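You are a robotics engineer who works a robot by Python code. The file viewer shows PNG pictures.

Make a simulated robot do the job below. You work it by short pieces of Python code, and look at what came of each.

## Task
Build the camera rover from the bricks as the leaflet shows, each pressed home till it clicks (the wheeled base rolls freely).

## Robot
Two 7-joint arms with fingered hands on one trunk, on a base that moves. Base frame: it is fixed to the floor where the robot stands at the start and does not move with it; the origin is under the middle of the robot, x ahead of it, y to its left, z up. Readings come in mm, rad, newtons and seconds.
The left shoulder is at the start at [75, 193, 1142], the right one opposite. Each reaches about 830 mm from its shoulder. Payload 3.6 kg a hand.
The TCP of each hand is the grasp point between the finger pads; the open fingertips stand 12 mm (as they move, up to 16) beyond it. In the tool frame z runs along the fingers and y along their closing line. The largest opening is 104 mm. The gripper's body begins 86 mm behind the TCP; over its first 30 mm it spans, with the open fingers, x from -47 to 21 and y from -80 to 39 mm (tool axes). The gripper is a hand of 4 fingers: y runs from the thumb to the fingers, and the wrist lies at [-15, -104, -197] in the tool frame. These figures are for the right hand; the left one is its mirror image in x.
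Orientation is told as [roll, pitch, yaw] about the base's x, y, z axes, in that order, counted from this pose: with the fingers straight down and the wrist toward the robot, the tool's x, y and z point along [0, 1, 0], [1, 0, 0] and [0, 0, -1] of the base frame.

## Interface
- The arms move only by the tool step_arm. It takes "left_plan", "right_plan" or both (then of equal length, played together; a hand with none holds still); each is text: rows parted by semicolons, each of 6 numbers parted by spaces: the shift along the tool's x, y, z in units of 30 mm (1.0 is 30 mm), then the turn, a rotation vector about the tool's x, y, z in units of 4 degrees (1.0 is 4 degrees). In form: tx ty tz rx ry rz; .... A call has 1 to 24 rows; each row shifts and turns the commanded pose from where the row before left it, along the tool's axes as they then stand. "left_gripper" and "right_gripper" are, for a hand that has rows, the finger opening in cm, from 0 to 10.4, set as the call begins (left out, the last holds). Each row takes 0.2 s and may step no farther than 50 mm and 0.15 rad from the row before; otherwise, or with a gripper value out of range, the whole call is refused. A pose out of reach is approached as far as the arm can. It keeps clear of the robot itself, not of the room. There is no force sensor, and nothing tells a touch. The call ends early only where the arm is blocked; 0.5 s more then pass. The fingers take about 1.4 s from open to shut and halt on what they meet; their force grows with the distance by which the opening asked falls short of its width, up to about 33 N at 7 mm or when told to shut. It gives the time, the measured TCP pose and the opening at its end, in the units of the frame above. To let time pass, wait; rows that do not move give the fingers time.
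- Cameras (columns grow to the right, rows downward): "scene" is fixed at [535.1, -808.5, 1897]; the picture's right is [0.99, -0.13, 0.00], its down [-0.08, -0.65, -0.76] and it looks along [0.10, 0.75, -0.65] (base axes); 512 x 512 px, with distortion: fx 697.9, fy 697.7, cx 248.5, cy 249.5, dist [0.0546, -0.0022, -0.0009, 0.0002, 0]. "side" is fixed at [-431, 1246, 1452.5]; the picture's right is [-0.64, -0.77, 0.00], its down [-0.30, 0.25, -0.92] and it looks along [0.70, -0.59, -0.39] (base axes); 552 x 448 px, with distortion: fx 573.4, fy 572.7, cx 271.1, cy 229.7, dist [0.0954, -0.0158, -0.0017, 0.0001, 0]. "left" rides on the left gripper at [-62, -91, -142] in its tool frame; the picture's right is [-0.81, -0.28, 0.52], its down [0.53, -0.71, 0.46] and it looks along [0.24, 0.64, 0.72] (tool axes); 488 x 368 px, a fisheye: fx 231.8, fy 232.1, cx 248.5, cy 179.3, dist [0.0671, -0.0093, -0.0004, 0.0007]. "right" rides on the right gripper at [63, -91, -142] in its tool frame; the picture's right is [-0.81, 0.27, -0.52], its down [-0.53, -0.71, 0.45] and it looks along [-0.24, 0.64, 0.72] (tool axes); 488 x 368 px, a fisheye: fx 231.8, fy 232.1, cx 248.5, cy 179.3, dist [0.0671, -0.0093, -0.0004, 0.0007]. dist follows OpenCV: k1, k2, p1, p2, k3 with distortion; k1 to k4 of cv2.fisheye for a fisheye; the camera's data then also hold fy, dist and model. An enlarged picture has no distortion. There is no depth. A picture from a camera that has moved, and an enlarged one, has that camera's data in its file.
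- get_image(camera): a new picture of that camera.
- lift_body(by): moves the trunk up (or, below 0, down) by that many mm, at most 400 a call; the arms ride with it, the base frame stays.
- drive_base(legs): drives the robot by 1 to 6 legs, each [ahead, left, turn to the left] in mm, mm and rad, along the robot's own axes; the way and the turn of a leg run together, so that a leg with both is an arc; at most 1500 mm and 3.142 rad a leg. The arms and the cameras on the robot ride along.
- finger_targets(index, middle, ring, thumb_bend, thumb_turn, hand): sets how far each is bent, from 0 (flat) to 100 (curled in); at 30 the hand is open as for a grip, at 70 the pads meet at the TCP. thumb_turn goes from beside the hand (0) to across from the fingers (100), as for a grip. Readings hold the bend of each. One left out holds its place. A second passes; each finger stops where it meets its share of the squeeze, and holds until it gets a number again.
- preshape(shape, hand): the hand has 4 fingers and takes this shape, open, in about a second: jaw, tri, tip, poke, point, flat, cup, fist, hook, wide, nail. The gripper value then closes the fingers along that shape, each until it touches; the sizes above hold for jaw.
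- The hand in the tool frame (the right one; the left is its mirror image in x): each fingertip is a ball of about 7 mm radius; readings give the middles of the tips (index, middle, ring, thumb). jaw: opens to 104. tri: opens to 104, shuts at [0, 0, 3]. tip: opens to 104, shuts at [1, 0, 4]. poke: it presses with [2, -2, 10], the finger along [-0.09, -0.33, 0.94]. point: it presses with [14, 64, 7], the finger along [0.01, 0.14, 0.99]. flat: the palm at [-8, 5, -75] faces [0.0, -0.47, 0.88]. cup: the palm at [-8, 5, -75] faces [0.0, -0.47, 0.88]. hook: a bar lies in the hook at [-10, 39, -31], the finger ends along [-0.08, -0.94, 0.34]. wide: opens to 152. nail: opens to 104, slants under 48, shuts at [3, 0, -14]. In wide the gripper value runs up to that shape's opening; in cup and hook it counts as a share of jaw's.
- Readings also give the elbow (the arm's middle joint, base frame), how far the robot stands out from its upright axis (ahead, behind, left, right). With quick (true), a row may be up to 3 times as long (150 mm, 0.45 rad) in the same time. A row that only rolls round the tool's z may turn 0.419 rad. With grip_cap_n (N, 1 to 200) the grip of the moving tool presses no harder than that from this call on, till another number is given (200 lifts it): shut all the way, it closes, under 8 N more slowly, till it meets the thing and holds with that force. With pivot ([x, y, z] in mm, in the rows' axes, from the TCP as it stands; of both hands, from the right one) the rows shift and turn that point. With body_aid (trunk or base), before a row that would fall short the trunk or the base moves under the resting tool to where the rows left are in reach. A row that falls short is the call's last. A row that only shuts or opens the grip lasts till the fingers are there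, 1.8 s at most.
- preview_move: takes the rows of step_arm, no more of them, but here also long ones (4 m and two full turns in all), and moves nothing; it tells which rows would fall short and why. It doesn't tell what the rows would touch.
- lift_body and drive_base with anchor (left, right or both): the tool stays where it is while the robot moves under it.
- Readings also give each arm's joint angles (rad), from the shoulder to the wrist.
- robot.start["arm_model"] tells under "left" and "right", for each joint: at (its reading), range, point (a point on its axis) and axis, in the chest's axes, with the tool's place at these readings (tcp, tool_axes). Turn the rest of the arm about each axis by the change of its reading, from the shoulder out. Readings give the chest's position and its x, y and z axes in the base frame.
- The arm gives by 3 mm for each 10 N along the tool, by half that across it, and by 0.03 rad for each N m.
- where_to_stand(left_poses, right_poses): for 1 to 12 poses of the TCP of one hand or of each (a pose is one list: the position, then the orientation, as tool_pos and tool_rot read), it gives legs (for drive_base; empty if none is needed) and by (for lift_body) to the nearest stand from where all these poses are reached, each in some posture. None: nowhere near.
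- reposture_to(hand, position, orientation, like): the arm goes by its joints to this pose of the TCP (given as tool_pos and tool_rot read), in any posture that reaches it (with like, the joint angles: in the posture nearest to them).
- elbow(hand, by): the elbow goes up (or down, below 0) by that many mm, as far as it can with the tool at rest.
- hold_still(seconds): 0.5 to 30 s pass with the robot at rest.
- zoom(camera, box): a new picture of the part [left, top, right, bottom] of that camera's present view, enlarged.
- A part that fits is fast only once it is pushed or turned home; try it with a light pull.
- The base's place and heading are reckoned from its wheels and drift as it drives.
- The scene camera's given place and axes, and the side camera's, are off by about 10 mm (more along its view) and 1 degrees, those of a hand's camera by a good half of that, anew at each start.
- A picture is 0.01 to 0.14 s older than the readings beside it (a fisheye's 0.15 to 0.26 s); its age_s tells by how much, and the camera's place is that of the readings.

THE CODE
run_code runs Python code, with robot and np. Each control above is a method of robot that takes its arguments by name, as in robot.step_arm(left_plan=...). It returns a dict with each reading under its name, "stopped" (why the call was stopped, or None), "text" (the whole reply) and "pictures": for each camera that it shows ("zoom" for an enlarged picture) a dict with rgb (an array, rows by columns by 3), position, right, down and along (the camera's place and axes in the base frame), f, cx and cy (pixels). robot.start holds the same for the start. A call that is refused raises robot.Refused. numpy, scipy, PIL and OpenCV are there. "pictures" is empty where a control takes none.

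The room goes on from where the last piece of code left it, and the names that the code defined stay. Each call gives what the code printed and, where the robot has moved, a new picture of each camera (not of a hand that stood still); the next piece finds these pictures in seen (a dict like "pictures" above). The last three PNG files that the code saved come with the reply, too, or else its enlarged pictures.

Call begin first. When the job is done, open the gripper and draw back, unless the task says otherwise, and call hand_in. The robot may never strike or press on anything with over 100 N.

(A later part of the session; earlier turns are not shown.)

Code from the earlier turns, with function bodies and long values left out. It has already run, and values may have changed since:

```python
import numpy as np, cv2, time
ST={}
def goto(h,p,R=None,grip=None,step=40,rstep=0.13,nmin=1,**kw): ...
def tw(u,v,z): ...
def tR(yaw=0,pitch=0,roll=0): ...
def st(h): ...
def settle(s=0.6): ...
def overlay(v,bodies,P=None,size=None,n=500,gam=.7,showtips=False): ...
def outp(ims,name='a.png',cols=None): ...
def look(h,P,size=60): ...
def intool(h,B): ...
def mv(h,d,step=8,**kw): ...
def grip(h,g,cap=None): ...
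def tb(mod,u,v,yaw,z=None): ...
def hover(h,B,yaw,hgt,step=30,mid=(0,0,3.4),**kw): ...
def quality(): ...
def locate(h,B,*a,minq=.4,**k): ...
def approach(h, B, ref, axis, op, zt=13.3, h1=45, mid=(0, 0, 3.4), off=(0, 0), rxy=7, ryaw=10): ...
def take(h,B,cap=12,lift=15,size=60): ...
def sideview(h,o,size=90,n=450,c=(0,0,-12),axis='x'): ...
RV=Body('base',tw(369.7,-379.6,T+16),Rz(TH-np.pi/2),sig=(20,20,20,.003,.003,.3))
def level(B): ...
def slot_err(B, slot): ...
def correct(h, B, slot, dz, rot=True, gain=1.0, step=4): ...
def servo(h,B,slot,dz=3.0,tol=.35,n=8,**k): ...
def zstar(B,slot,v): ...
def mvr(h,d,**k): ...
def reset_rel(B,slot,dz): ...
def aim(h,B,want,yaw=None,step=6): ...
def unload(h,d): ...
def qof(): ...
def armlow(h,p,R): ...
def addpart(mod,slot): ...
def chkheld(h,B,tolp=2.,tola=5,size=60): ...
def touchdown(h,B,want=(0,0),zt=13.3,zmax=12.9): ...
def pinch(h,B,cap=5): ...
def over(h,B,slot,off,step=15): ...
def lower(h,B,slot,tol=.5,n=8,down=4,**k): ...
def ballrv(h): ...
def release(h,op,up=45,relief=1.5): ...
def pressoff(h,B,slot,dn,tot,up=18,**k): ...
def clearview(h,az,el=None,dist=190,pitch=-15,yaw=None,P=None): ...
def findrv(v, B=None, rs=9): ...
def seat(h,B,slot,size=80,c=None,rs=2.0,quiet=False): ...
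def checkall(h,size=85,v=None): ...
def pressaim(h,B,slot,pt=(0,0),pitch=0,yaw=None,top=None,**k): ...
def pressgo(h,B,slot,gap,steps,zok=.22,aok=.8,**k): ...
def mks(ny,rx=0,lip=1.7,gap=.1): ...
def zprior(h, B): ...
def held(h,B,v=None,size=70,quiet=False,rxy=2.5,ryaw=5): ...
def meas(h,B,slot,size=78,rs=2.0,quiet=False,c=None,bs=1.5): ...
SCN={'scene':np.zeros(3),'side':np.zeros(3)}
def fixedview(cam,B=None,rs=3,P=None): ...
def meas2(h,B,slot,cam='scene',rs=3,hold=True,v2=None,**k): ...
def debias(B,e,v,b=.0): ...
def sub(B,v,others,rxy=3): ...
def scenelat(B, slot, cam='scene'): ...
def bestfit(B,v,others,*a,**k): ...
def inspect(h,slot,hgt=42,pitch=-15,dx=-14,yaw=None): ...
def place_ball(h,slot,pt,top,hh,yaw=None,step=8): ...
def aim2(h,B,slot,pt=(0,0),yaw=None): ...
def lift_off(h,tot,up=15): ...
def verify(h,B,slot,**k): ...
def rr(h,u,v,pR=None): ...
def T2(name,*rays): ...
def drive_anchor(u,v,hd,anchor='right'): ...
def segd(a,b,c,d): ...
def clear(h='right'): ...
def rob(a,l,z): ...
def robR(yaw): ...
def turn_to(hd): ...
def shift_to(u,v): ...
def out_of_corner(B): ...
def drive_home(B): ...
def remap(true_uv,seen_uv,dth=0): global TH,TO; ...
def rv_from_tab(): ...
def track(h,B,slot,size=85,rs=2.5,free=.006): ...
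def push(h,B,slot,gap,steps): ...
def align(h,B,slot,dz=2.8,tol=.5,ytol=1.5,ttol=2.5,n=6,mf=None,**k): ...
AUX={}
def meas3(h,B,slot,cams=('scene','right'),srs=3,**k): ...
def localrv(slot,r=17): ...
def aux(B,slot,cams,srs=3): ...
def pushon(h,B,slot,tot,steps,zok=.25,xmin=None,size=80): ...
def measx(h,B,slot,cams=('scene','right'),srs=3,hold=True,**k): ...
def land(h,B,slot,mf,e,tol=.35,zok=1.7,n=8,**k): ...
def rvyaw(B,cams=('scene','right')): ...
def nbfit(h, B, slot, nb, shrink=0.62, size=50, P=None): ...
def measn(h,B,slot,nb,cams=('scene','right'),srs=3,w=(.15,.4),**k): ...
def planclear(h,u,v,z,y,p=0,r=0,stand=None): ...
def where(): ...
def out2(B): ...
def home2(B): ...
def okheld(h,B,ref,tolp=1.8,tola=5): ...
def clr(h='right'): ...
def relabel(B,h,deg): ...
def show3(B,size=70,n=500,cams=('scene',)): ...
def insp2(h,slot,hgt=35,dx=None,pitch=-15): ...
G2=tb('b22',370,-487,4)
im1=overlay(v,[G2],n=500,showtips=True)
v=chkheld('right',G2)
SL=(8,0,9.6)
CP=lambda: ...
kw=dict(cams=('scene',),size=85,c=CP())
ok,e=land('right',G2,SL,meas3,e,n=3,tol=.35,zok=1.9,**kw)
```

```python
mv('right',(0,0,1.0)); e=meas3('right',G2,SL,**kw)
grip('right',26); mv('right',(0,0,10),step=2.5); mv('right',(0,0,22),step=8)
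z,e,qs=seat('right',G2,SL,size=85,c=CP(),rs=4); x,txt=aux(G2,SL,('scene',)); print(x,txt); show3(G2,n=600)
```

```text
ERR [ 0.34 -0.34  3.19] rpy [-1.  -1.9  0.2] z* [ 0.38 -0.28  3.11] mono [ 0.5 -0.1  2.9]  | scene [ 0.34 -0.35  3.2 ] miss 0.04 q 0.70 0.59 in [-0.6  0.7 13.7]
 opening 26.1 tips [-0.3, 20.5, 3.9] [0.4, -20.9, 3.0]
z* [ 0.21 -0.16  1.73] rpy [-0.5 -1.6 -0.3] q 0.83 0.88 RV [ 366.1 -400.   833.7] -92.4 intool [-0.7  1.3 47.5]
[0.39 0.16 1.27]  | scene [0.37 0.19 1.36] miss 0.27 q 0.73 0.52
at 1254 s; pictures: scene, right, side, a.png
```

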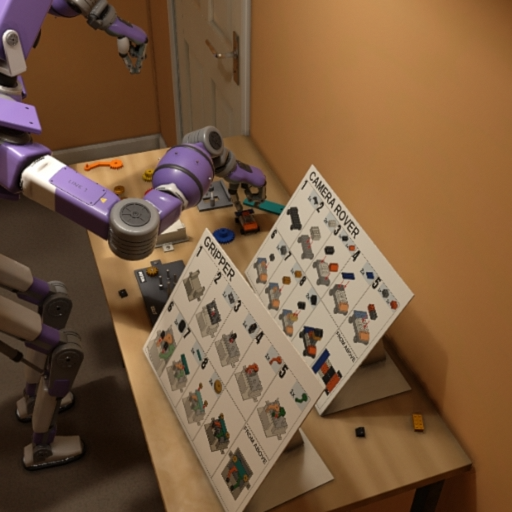

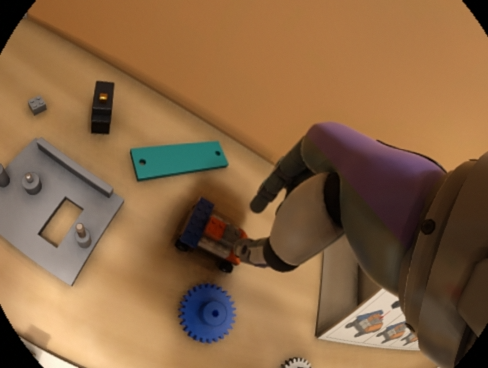

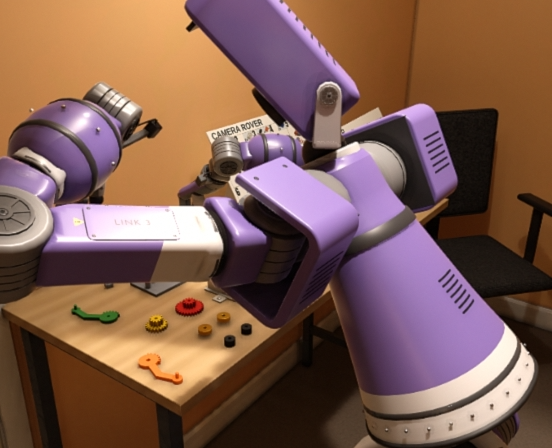

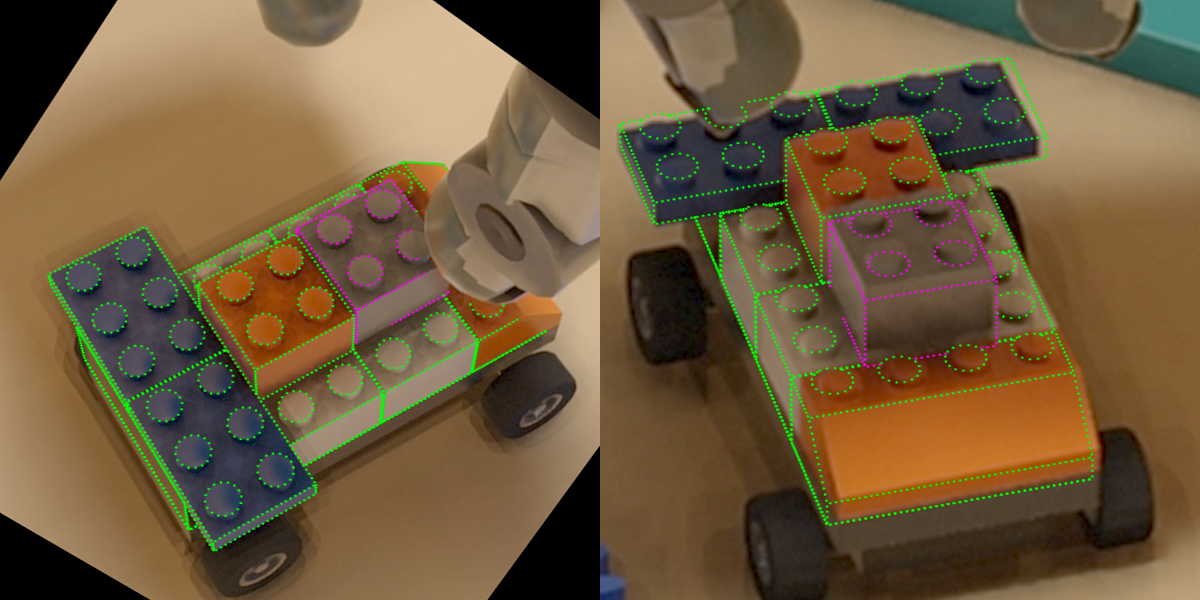

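```python
grip('right',0,5)
z,e,qs=seat('right',G2,SL,size=85,c=CP())
gap=aim2('right',G2,SL,(-.5,-2.0)); print(gap,ST['right_fingertips'])
v2=fixedview('scene',G2,3); im1=v2.virt(G2.p+[0,0,10],50,500,.55).rgb
mv('right',(0,0,-gap),step=2)
tot=pushon('right',G2,SL,0,[1.5,2],zok=-5)
v2=fixedview('scene',G2,3)
outp([im1,overlay(LV,[RV,G2],n=500,gam=.55),v2.virt(G2.p+[0,0,10],50,500,.55).rgb])
```

```text
opening 0.0 tips [2.2, 3.2, 4.6] [-0.2, -7.3, 3.8]
z* [ 0.22 -0.16  1.54] rpy [-0.9 -1.3 -0.2] q 0.83 0.85 RV [ 365.9 -400.   833.9] -92.4 intool [-0.7  1.1 47.3]
ball [-0.65 -2.58 13.16] q 0.83
3.855398113024272 [[2.2, 3.2, 4.6], [-8.7, -2.2, -57.8], [-24.4, -5.2, -64.4], [-0.2, -7.3, 3.8]]
1.5 ball [-0.8 -0.6 21.6] q 0.82 tilt 0.1 [2.2, 3.2, 4.6] [-0.2, -7.3, 3.8]
z* [-0.69  0.49  1.82] rpy [-2.8  1.4  1. ] q 0.84 0.65 RV [ 367.3 -399.6  833.8] -92.4 intool [ 1.2  0.3 21.7]
3.5 ball [-0.6  0.2 21. ] q 0.82 tilt 0.2 [2.2, 3.2, 4.6] [0.4, -7.5, 2.5]
z* [-0.17  0.12  1.85] rpy [-7.9 -0.5  0.8] q 0.82 0.74 RV [ 367.1 -399.2  834. ] -92.4 intool [ 1.9 -2.3 18.5]
at 1262 s; pictures: scene, right, side, a.png
```

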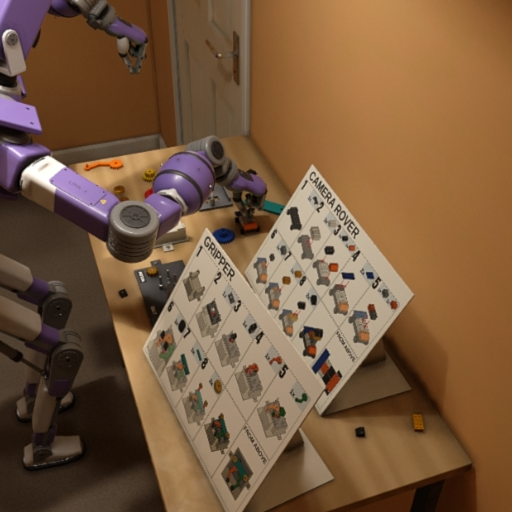

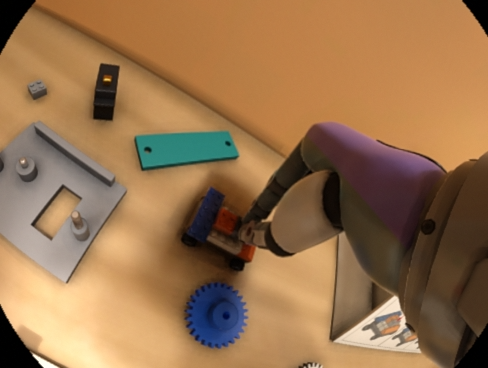

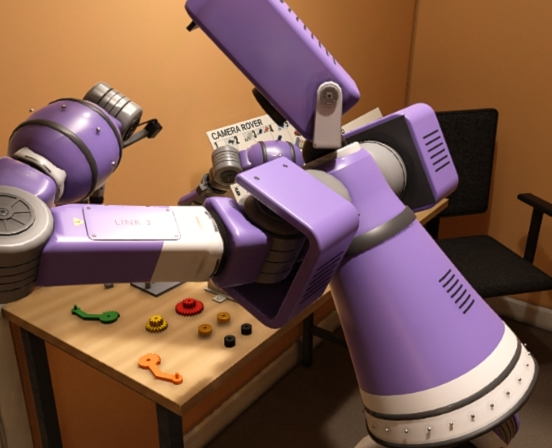

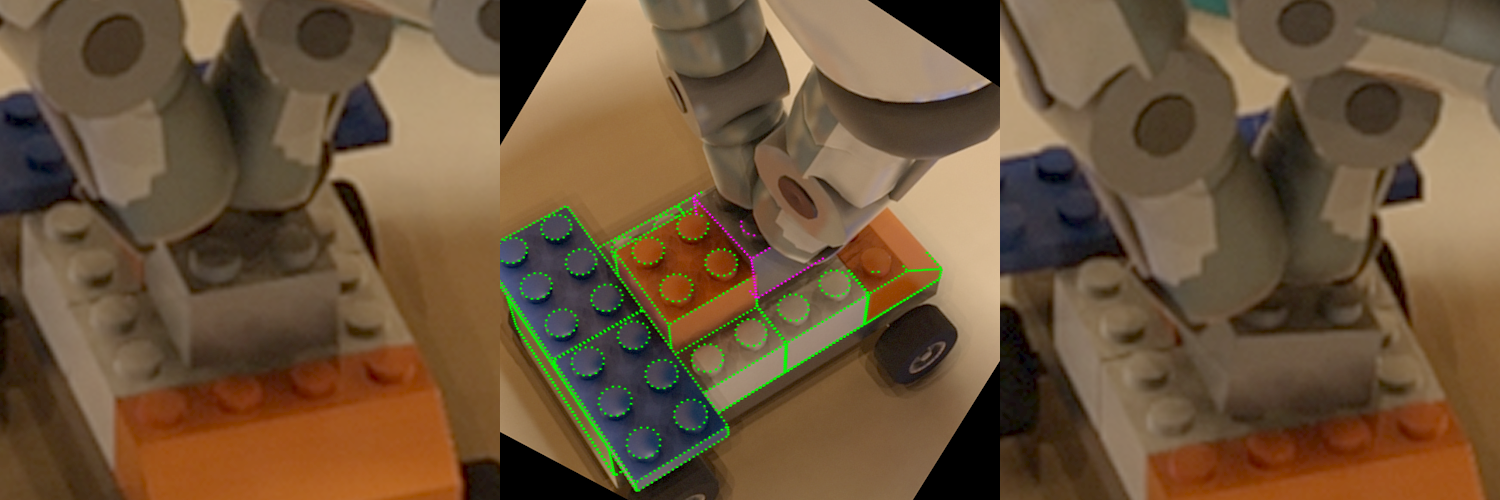

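```python
src='''
def pushq(h,B,slot,tot,steps,show=True):
    b0=ballrv(h); ims=[]
    for d in steps:
        mv(h,(0,0,-d),step=1.5); tot+=d; q=track(h,B,slot,free=.05); tilt=np.degrees(np.arccos(min(1,RV.R[2,2]))); b=ballrv(h); t=ST[h+'_fingertips']
        print(tot,'ball',(b-slot).round(1),'q %.2f tilt %.1f'%(q,tilt),t[0],t[3])
        if show: P=RV.p+RV.R@(np.array(slot)+[0,0,6])-SCN['scene']; ims.append(look('scene',P,70).virt(P,50,400,.55).rgb)
        if q<.45 or tilt>2. or abs(b-b0)[:2].max()>3.5 or ST['last']['stopped']: print('drift'); break
    level(RV)
    if show: outp(ims,cols=min(4,len(ims)))
    return tot
def insp2(h,slot,hgt=35,dx=None,pitch=-15):
    dx=(14 if h=='right' else -14) if dx is None else dx
    inspect(h,slot,hgt=hgt,dx=dx,pitch=pitch)
'''
open('lib42.py','w').write(src); exec(src)
reset_rel(G2,SL,1.2); tot=pushq('right',G2,SL,tot,[2.5,3,2.5,2.5])
```

```text
6.0 ball [-0.5  0.  20.5] q 0.82 tilt 0.3 [1.6, 2.7, 4.0] [0.4, -7.5, 2.5]
9.0 ball [-0.5  0.4 20.3] q 0.84 tilt 0.2 [2.4, 2.3, 2.8] [0.4, -7.5, 2.5]
11.5 ball [-0.4  1.2 20.1] q 0.83 tilt 0.2 [1.9, 0.8, 3.0] [0.4, -9.0, 3.5]
14.0 ball [-0.3  1.8 19.9] q 0.84 tilt 0.2 [1.9, 0.8, 3.0] [0.4, -9.0, 3.5]
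at 1266 s; pictures: scene, side, a.png
```

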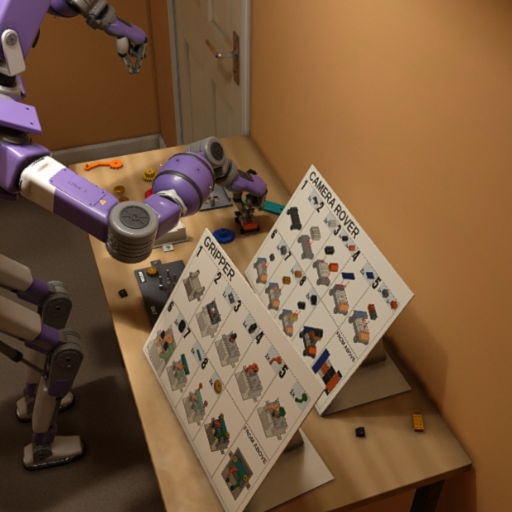

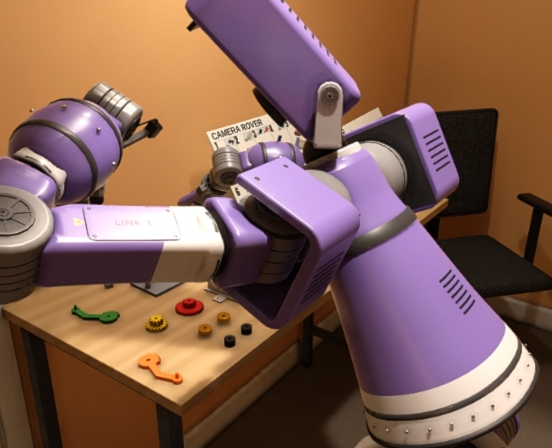

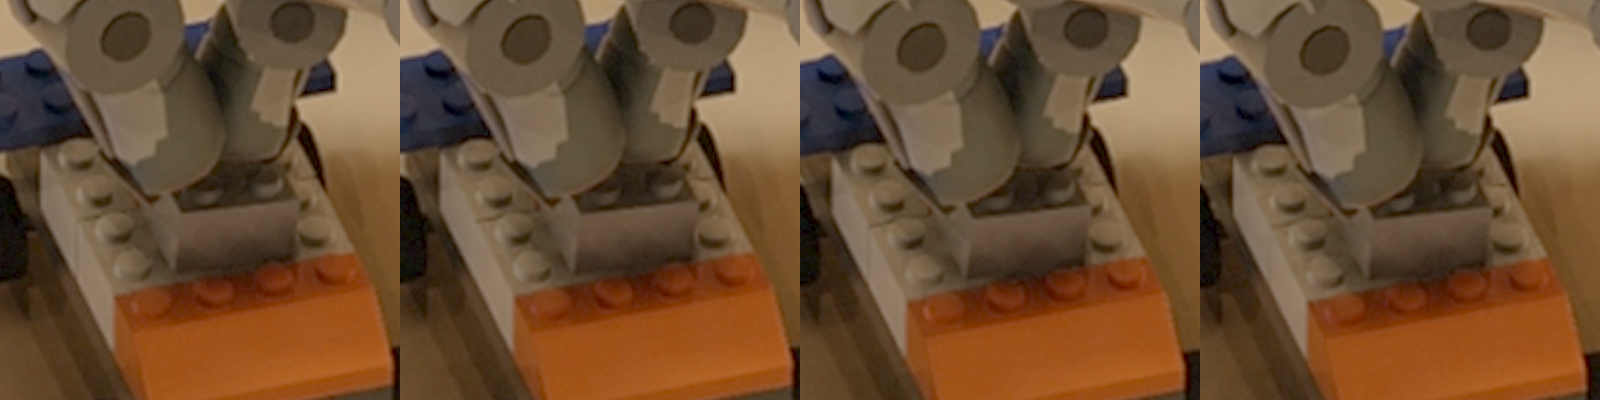

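```python
lift_off('right',tot)
insp2('right',SL); reset_rel(G2,SL,.3); z,e,qs=seat('right',G2,SL,rs=5); x,txt=aux(G2,SL,('scene',)); print(x,txt)
outp([overlay(LV,[RV,G2],n=600,gam=.55),LV.virt(G2.p+RV.R@np.array([-6,0,4]),45,600,.5).rgb,AUX['scene'].virt(G2.p,50,600,.55).rgb])
```

```text
z* [ 0.14 -0.06  0.53] rpy [-5.  -0.1 -0.1] q 0.74 0.88 RV [ 368.1 -399.1  834.3] -92.7 intool [  8.8 -17.2  40.3]
[0.17 0.12 0.43]  | scene [0.15 0.18 0.51] miss 0.35 q 0.72 0.50
at 1274 s; pictures: scene, right, side, a.png
```

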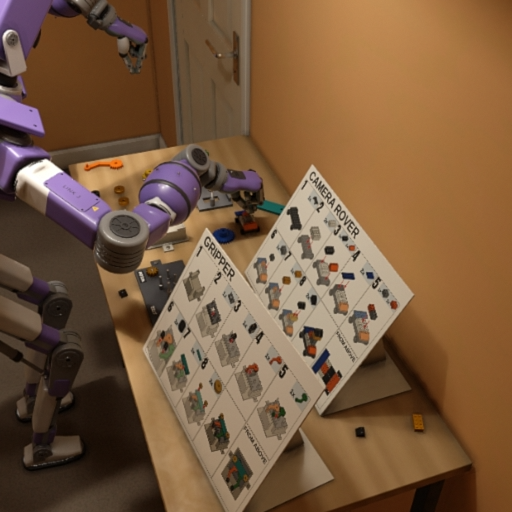

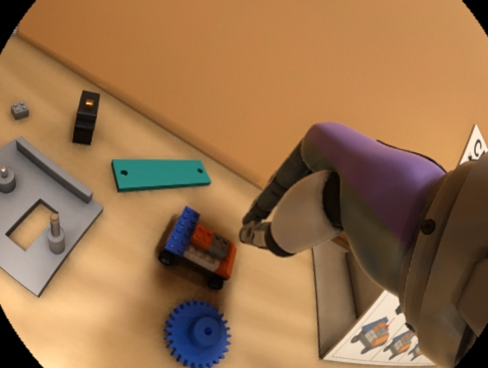

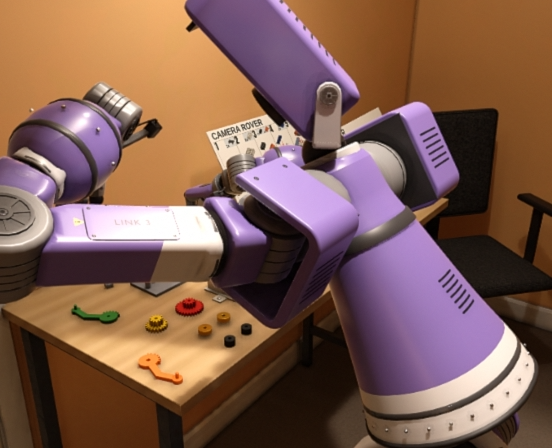

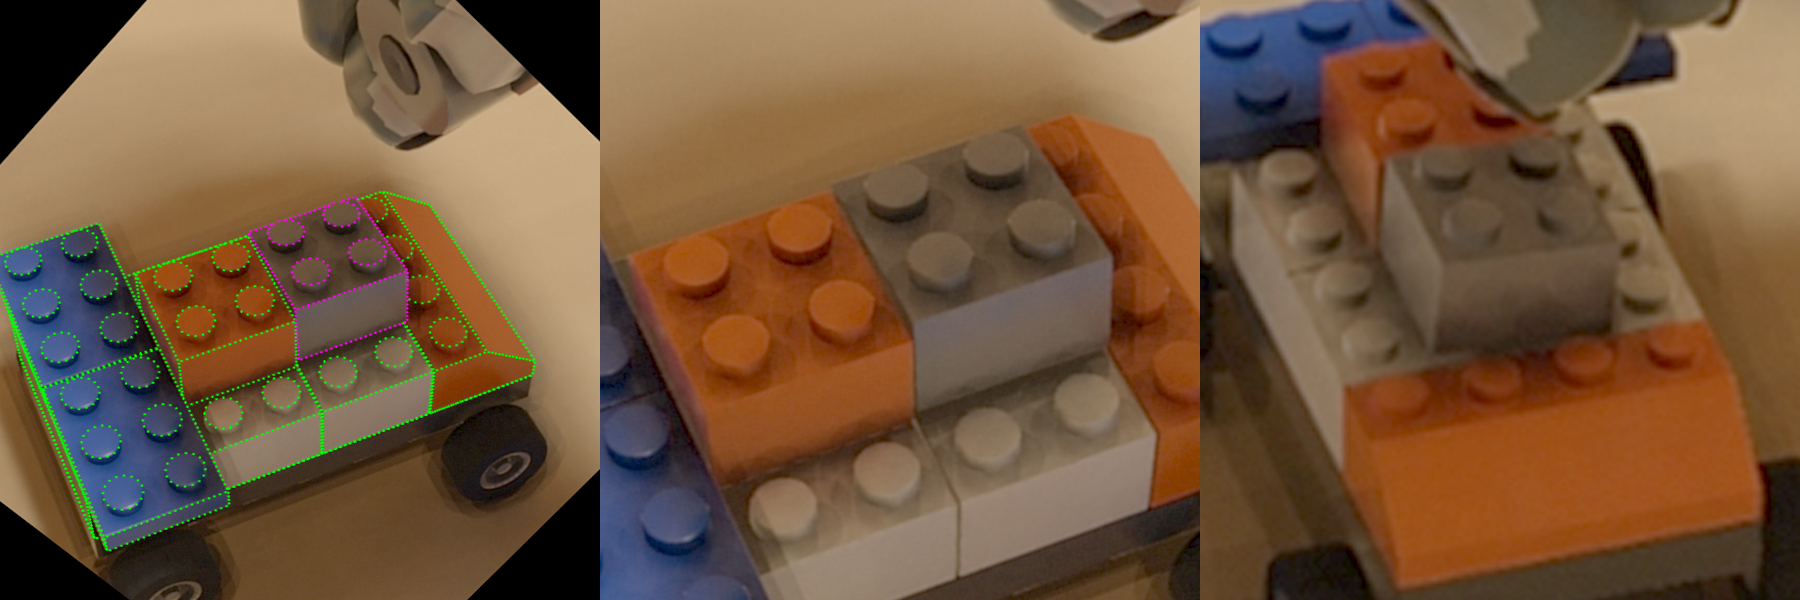

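```python
src='''
def tipmid(h): t=np.array(ST[h+'_fingertips']); return (t[0]+t[3])/2
def aim3(h,B,slot,pt=(0,0),yaw=None):
    m=tipmid(h); gap=aim2(h,B,slot,(pt[0],pt[1]-m[1]),yaw); m2=tipmid(h)
    if abs(m2[1]-m[1])>1: mvr(h,(0,m[1]-m2[1],0)); track(h,B,slot)
    print('pair',(ballrv(h)-slot+[0,tipmid(h)[1],0]).round(1),ST[h+'_fingertips'][0],ST[h+'_fingertips'][3]); return gap
'''
open('lib43.py','w').write(src); exec(src)
gap=aim3('right',G2,SL,(0,1.0))
P=RV.p+RV.R@(np.array(SL)+[0,0,8])-SCN['scene']; outp([look('scene',P,70).virt(P,50,600,.55).rgb])
```

```text
ball [ 0.26  3.51 11.4 ] q 0.83
pair [ 0.3  1.2 21.5] [2.6, 3.4, 4.7] [0.4, -8.1, 3.0]
at 1277 s; pictures: scene, right, side, a.png
```

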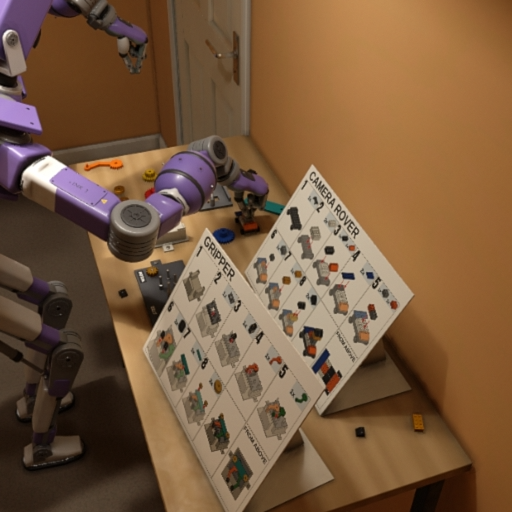

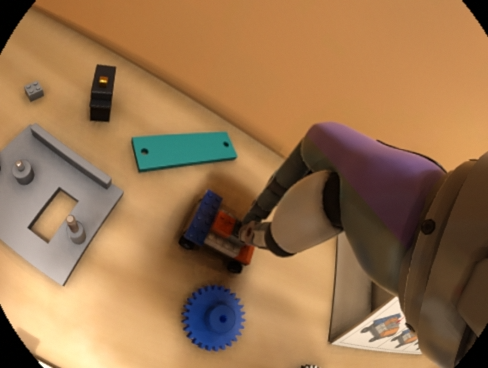

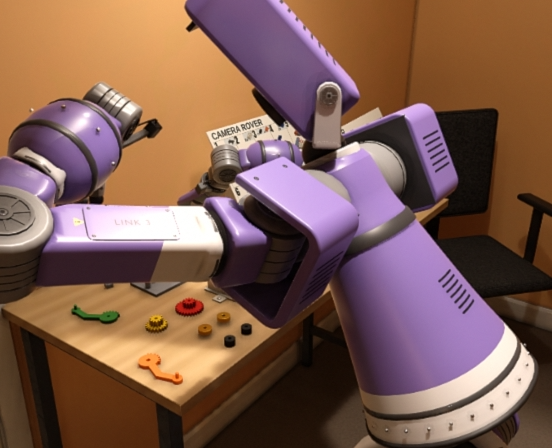

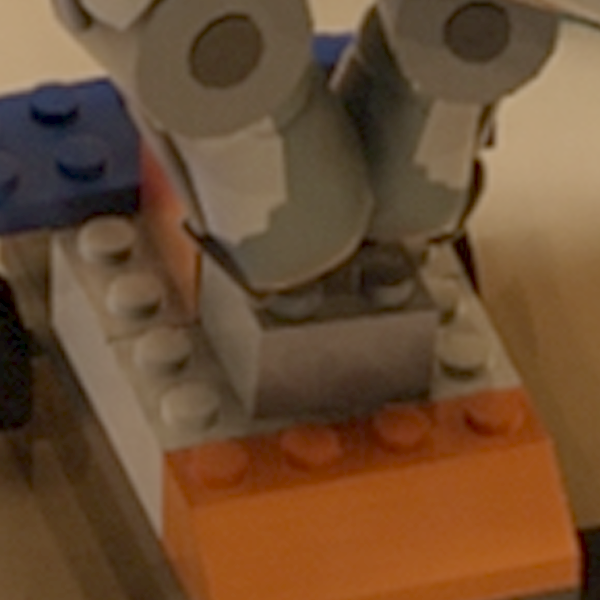

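```python
mv('right',(0,0,-gap),step=2); tot=pushq('right',G2,SL,0,[3,3,3,3])
```

```text
3 ball [ 0.3  3.4 20. ] q 0.83 tilt 0.2 [2.6, 3.4, 4.7] [0.4, -8.1, 3.0]
6 ball [ 0.3  4.  19. ] q 0.83 tilt 0.2 [2.4, 2.0, 4.2] [-1.3, -8.6, 2.4]
9 ball [-0.1  3.7 19. ] q 0.82 tilt 0.2 [2.4, 2.0, 4.2] [-1.3, -8.6, 2.4]
12 ball [-0.1  3.7 18.7] q 0.81 tilt 0.3 [2.4, 2.0, 4.2] [-1.3, -8.6, 2.4]
at 1284 s; pictures: scene, right, side, a.png
```

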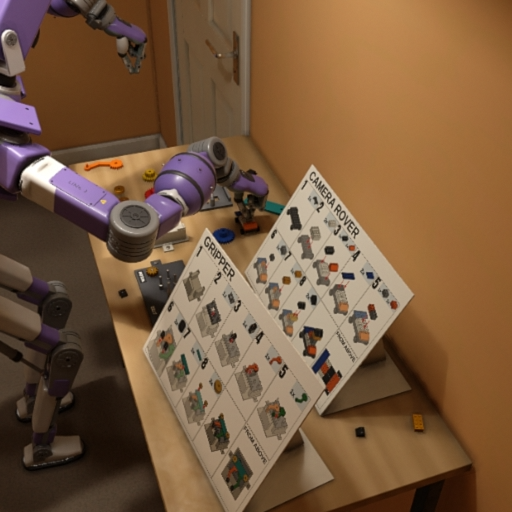

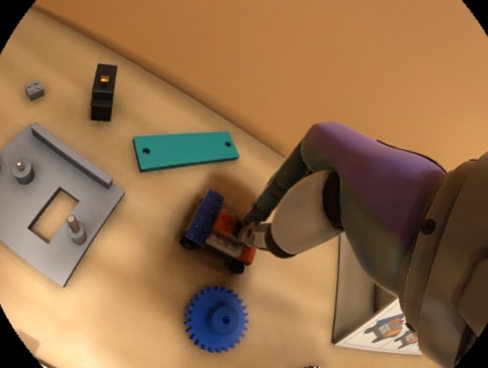

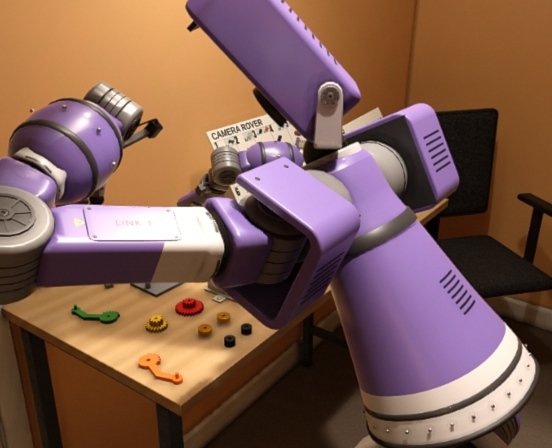

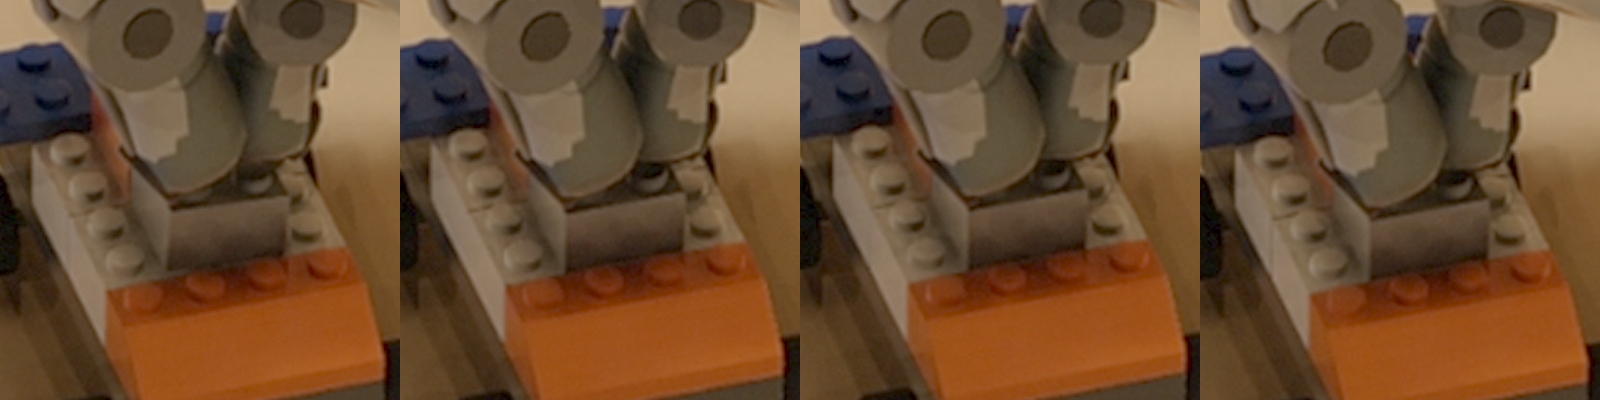

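```python
lift_off('right',tot)
insp2('right',SL,dx=10); reset_rel(G2,SL,.1); z,e,qs=seat('right',G2,SL,rs=5); x,txt=aux(G2,SL,('scene',)); print(x,txt)
outp([overlay(LV,[RV,G2],n=600,gam=.55),LV.virt(G2.p+RV.R@np.array([-6,0,4]),45,600,.5).rgb,AUX['scene'].virt(G2.p,50,600,.55).rgb])
```

```text
z* [ 0.14 -0.07 -0.01] rpy [-0.6  0.2  0. ] q 0.72 0.86 RV [ 367.8 -400.1  834.4] -91.2 intool [  6.3 -17.   41.5]
[ 0.12 -0.16  0.07]  | scene [ 0.11 -0.22  0.1 ] miss 0.15 q 0.74 0.51
at 1292 s; pictures: scene, right, side, a.png
```

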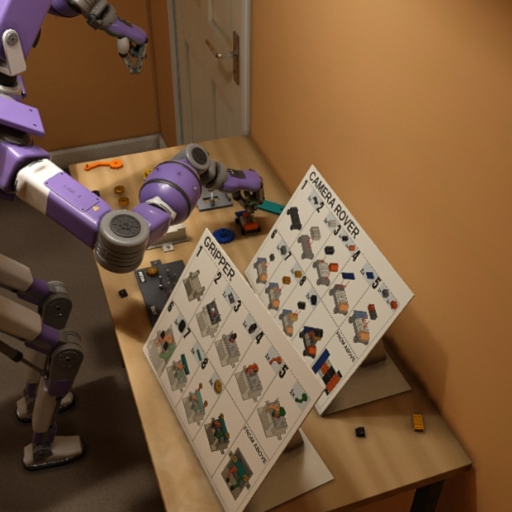

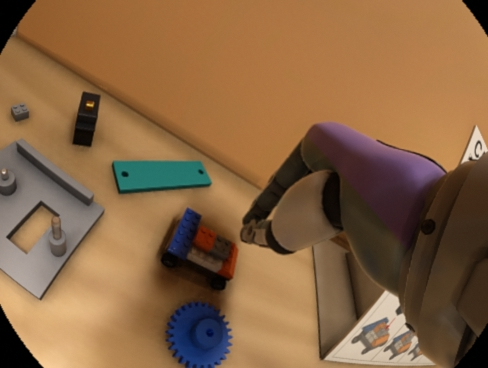

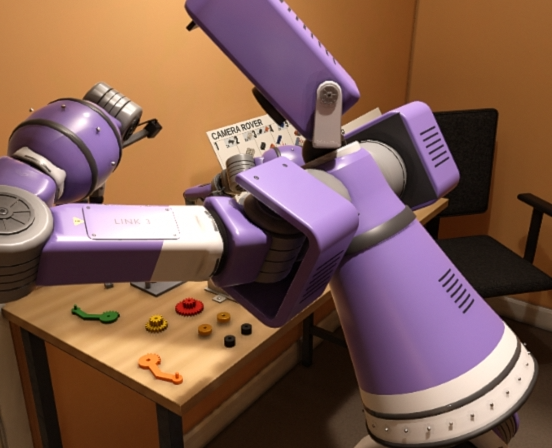

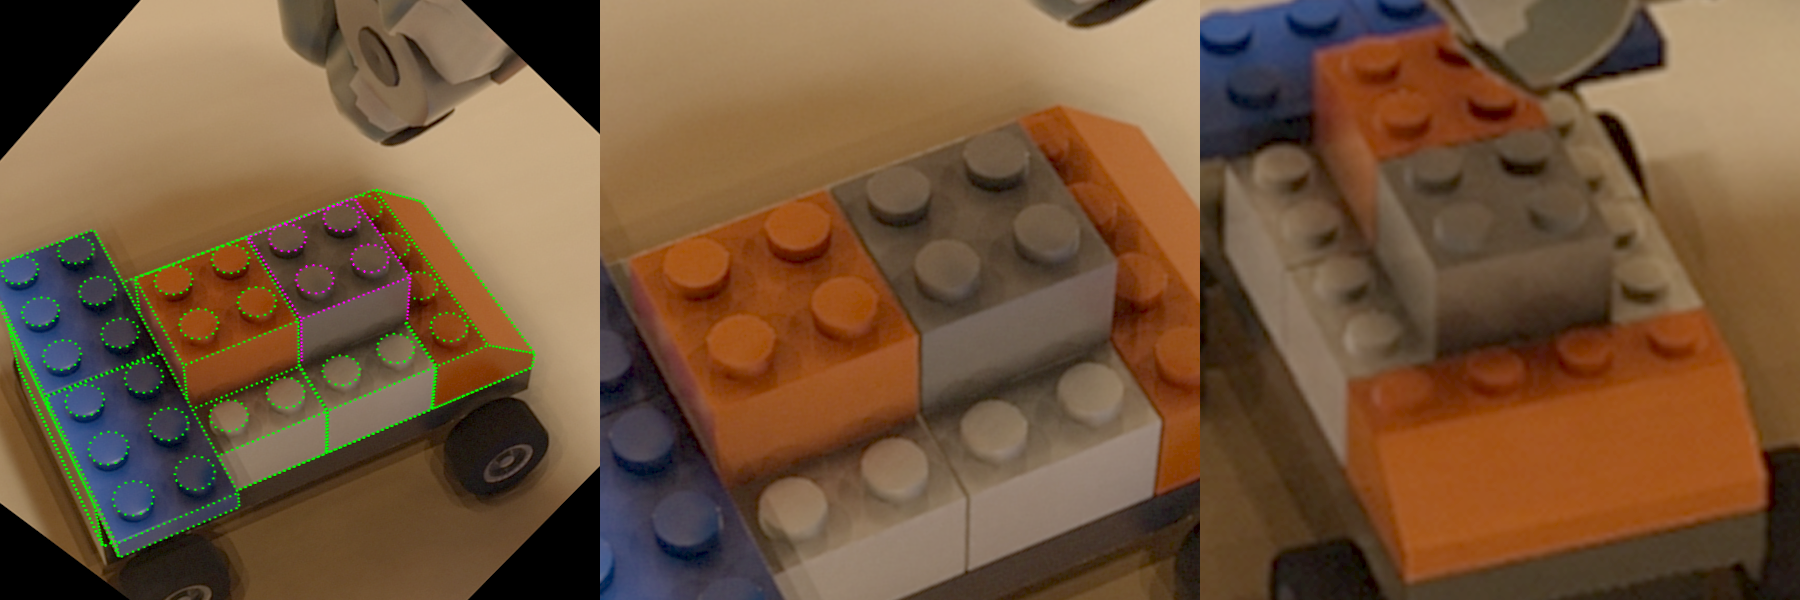

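```python
addpart('b22',SL)
goto('right',tw(340,-430,980),tR(5),step=25); goto('right',tw(170,-570,1120),tR(20),step=30,grip=26); settle(.5); clr(); st('right')
G1=tb('b22',393,-163,-18)
goto('left',tw(385,-160,960),tR(-18),step=30,grip=28)
hover('left',G1,-18,70,step=20); v=locate('left',G1,rxy=9,ryaw=12.5); print(G1.desc())
v=approach('left',G1,-18,'x',28,h1=45,rxy=4,ryaw=5); st('left')
outp([overlay(v,[G1],n=500,showtips=True)])
```

```text
clear: upper 314 fore 245 hand 144 cam 269 | elbow [-154. -710. 1165.] wrist [  74. -619. 1318.]
right tab [ 167.72 -569.93 1122.  ] ypr [19.71  0.06  0.11] open 25.5 elb [-156.47 -708.21 1164.7 ] q [1.92, 1.67, -0.784, 2.058, 1.819, -1.459, 0.131]
 fit: ['l/0: 216 of 245']
tab [ 398.14 -164.32  820.07] yaw -19.49 pitch -0.01 roll -0.01
 fit: ['l/0: 180 of 205']
tab [ 399.1  -165.27  819.76] yaw -19.45 pitch -0.02 roll 0.01
 fit: ['l/0: 188 of 214']
tab [ 398.   -163.77  818.33] yaw -19.49 pitch -0.01 roll 0.01 [-1.47 -0.79 25.07]
left tab [ 400.08 -161.14  844.4 ] ypr [-19.43  -0.23  -0.  ] open 27.6 elb [ 136.3   108.78 1100.6 ] q [1.967, 0.49, -1.703, 1.499, 0.963, -0.904, 0.904]
at 1303 s; pictures: scene, right, left, side, a.png
```

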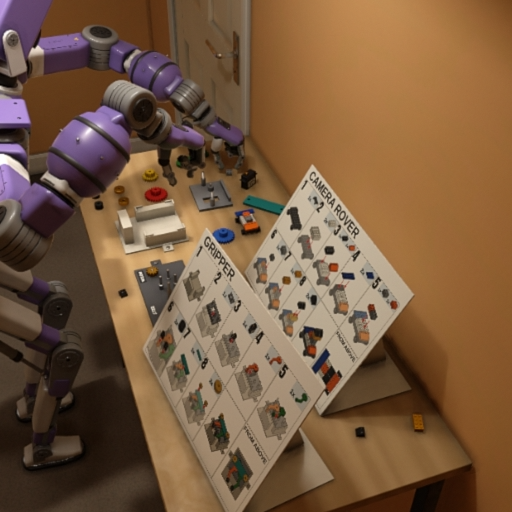

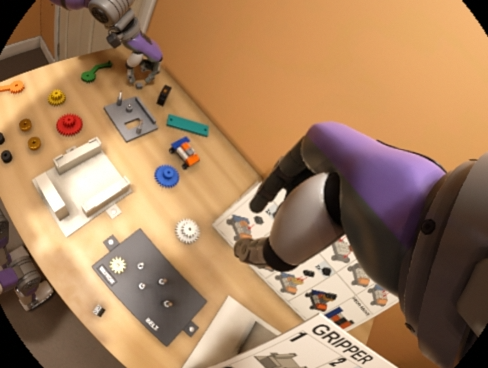

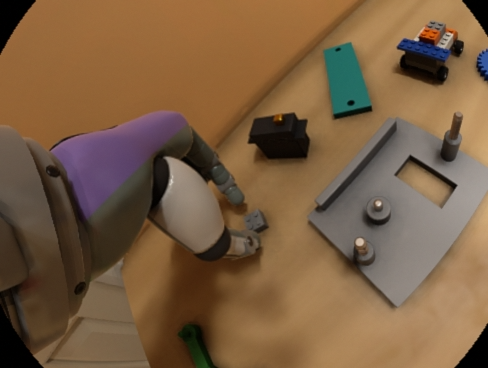

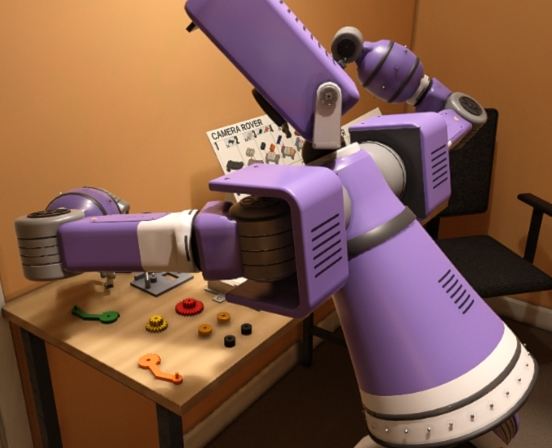

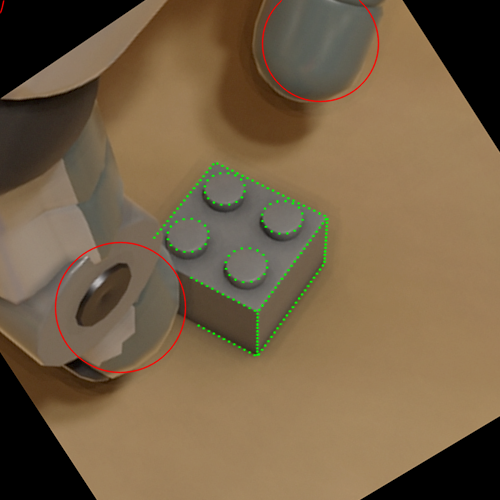

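```python
v=touchdown('left',G1,(-.8,0)); print(ST['left_fingertips'])
im1=overlay(v,[G1],n=500,showtips=True)
v=pinch('left',G1); mv('left',(0,0,8),step=3); v=chkheld('left',G1); G1.ref=intool('left',G1)
outp([im1,overlay(v,[G1],n=500,showtips=True)])
```

```text
intool [-0.54  0.58 14.18]
 intool [-1.22  0.31 13.82]
 down [-1.07  0.43 12.47]
[[0.1, 21.2, 3.9], [7.6, -3.7, -46.7], [25.5, -6.9, -55.2], [-0.7, -22.2, 3.8]]
 opening 13.9 tips [-1.0, 11.7, 4.2] [0.0, -14.5, 3.6]
 held tab [ 395.9  -164.42  821.09] yaw -19.95 pitch -1.09 roll -0.44 [-1.9  -1.43 11.3 ] lat 1.0 13.9 q 0.81
 held tab [ 398.5  -165.81  824.72] yaw -19.98 pitch -1.78 roll 0.36 [-1.23 -0.43 12.47] lat 0.3 13.9 q 0.84
 held tab [ 398.32 -164.94  832.34] yaw -20.05 pitch -1.86 roll 0.52 [-1.2  -0.36 12.56] lat 0.0 13.9 q 0.85
at 1311 s; pictures: scene, left, side, a.png
```

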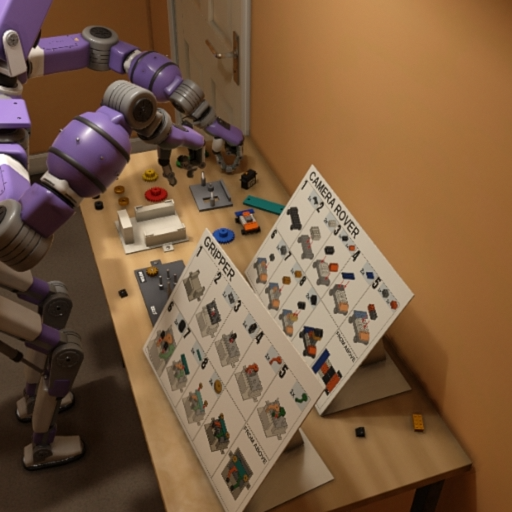

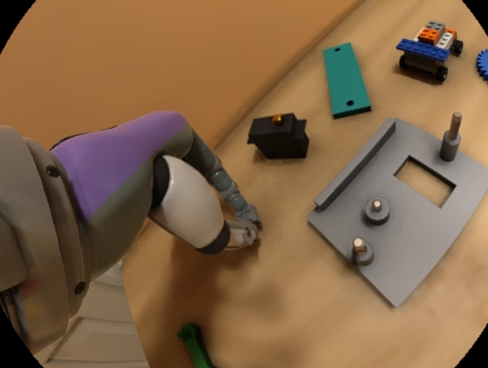

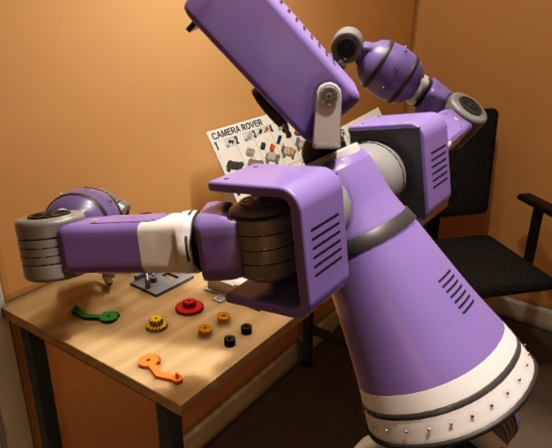

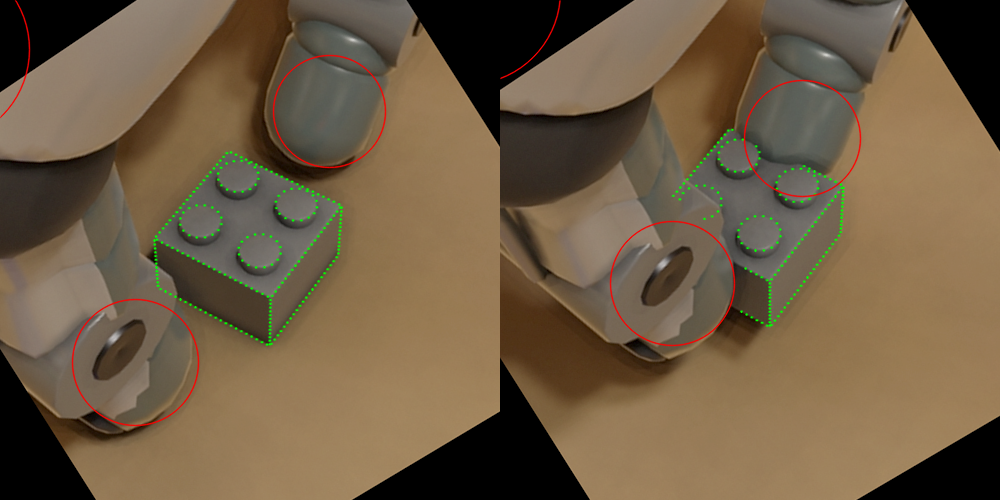

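```python
relabel(G1,'left',-90); SL=(8,0,19.2)
mv('left',(-5,0,65),step=15); over('left',G1,SL,(0,0,42),step=20); over('left',G1,SL,(0,0,14),step=10); st('left')
CP=lambda: RV.p+RV.R@np.array([8,0,17]); kw=dict(cams=('scene','right'),size=80,c=CP())
e=meas('left',G1,SL,size=90,c=CP(),rs=6); e=meas3('left',G1,SL,srs=12,**kw); e=meas3('left',G1,SL,**kw); show3(G1,cams=('scene','right'))
```

```text
left tab [ 369.06 -406.38  880.7 ] ypr [-0.58  1.83 -1.03] open 13.9 elb [ 135.34 -131.11 1106.6 ] q [1.969, -0.305, -1.609, 0.881, 0.895, -1.271, 1.299]
err [-0.44  1.41 12.44] rpy [-4.2 -1.1  0.9] z* [ 0.34  0.22 14.47] q 0.74 0.89 RV [ 366.7 -402.3  835.8] -91.3 intool [-1.7 -0.3 12.3] 13.9
ERR [-0.2   0.86 13.24] rpy [-4.8 -1.1  1.1] z* [ 0.3   0.19 14.36] mono [-0.3  1.2 12.7]  | scene [-0.09  0.79 13.38] miss 0.03 q 0.85 0.51 | right [-0.35  1.06 12.96] miss 0.21 q 0.85 0.69 in [-1.7 -0.4 12.3]
ERR [-0.18  0.82 13.4 ] rpy [-4.9 -1.1  1.1] z* [ 0.29  0.19 14.42] mono [-0.3  1.1 12.8]  | scene [-0.06  0.74 13.54] miss 0.06 q 0.83 0.54 | right [-0.29  0.93 13.26] miss 0.27 q 0.86 0.67 in [-1.7 -0.4 12.3]
at 1318 s; pictures: scene, left, side, a.png
```

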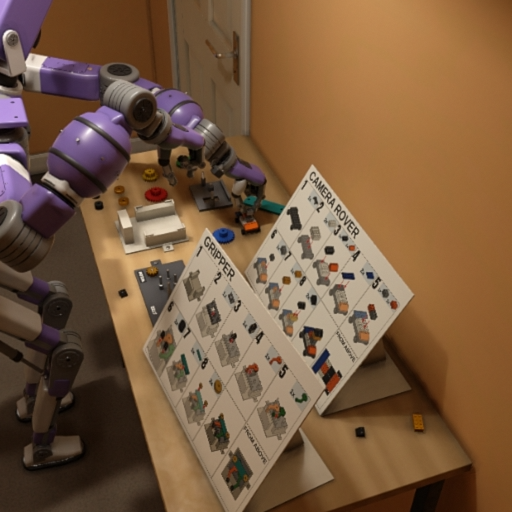

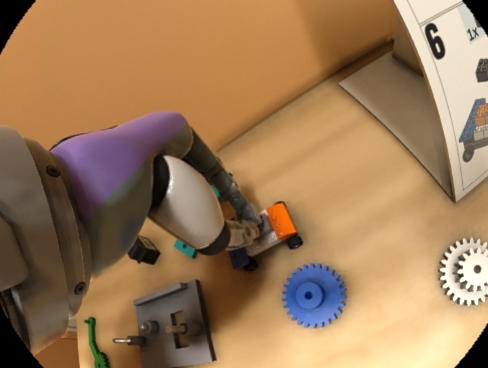

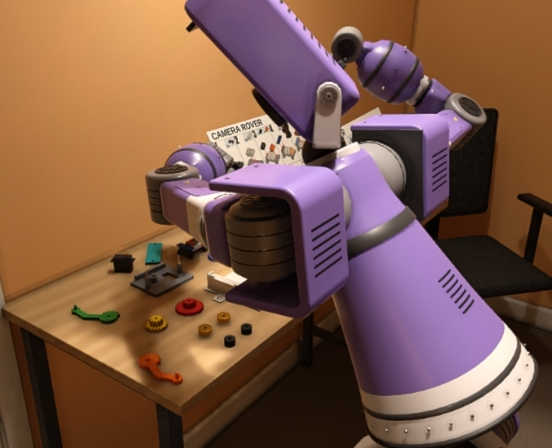

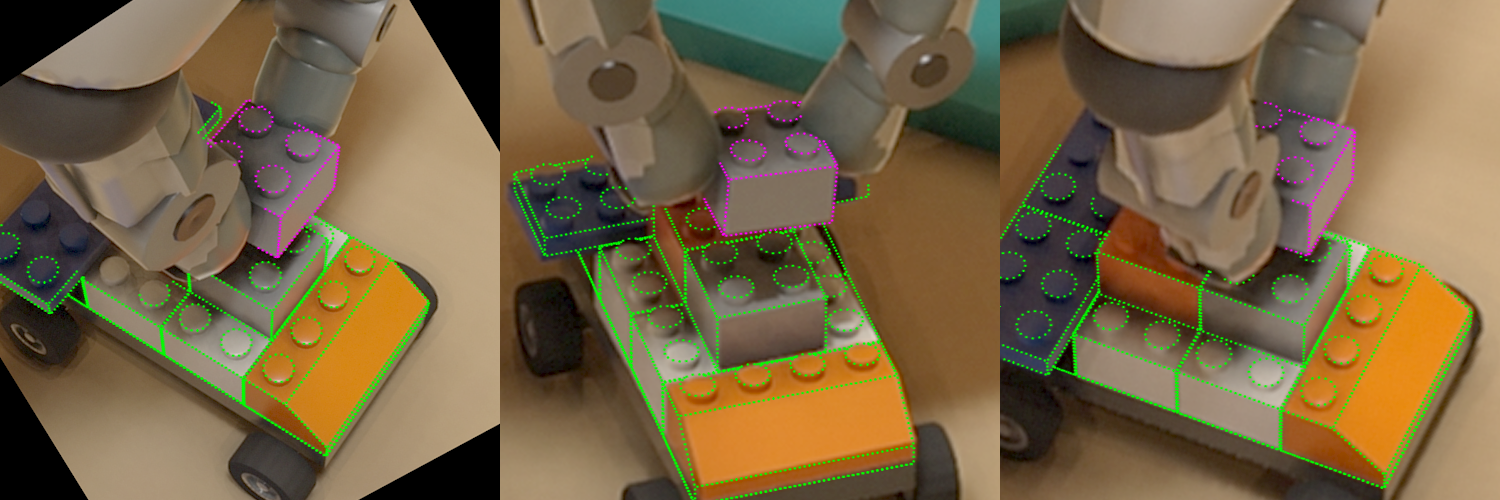

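```python
correct('left',G1,SL,4.5); e=meas3('left',G1,SL,**kw)
ok=align('left',G1,SL,dz=2.8,tol=.6,ytol=1.5,ttol=1.8,n=3,mf=meas3,**kw); e=slot_err(G1,SL); print(ok)
if abs(e[3:]).max()<2:
    ok,e=land('left',G1,SL,meas3,e,n=4,tol=.35,zok=1.7,**kw); print(ok)
show3(G1,cams=('scene','right'))
```

```text
ERR [-1.09  0.87  4.77] rpy [ 0.1  0.2 -0.2] z* [-0.43 -0.25  6.36] mono [-1.3  1.2  4.4]  | scene [-1.05  0.81  4.8 ] miss 0.14 q 0.87 0.57 | right [-2.69  3.64  0.12] miss 0.95 q 0.37 0.63 in [-1.7 -0.5 12.2]
ERR [0.03 0.5  2.84] rpy [ 0.2  0.2 -0.1] z* [0.29 0.17 3.29] mono [-0.1  0.8  2.5]  | scene [0.16 0.39 2.95] miss 0.08 q 0.88 0.63 | right [-0.82  2.07  0.71] miss 0.12 q 0.48 0.63 in [-1.8 -0.5 12.2]
True
ERR [-0.23  0.34  1.11] rpy [ 1.3  0.2 -0.1] z* [0.04 0.03 1.58] mono [-0.4  0.7  0.6]  | scene [-0.07  0.21  1.25] miss 0.14 q 0.80 0.65 | right [-1.28  2.26 -1.52] miss 0.11 q 0.47 0.59 in [-1.5 -0.9 12.7]
True
at 1322 s; pictures: scene, left, side, a.png
```

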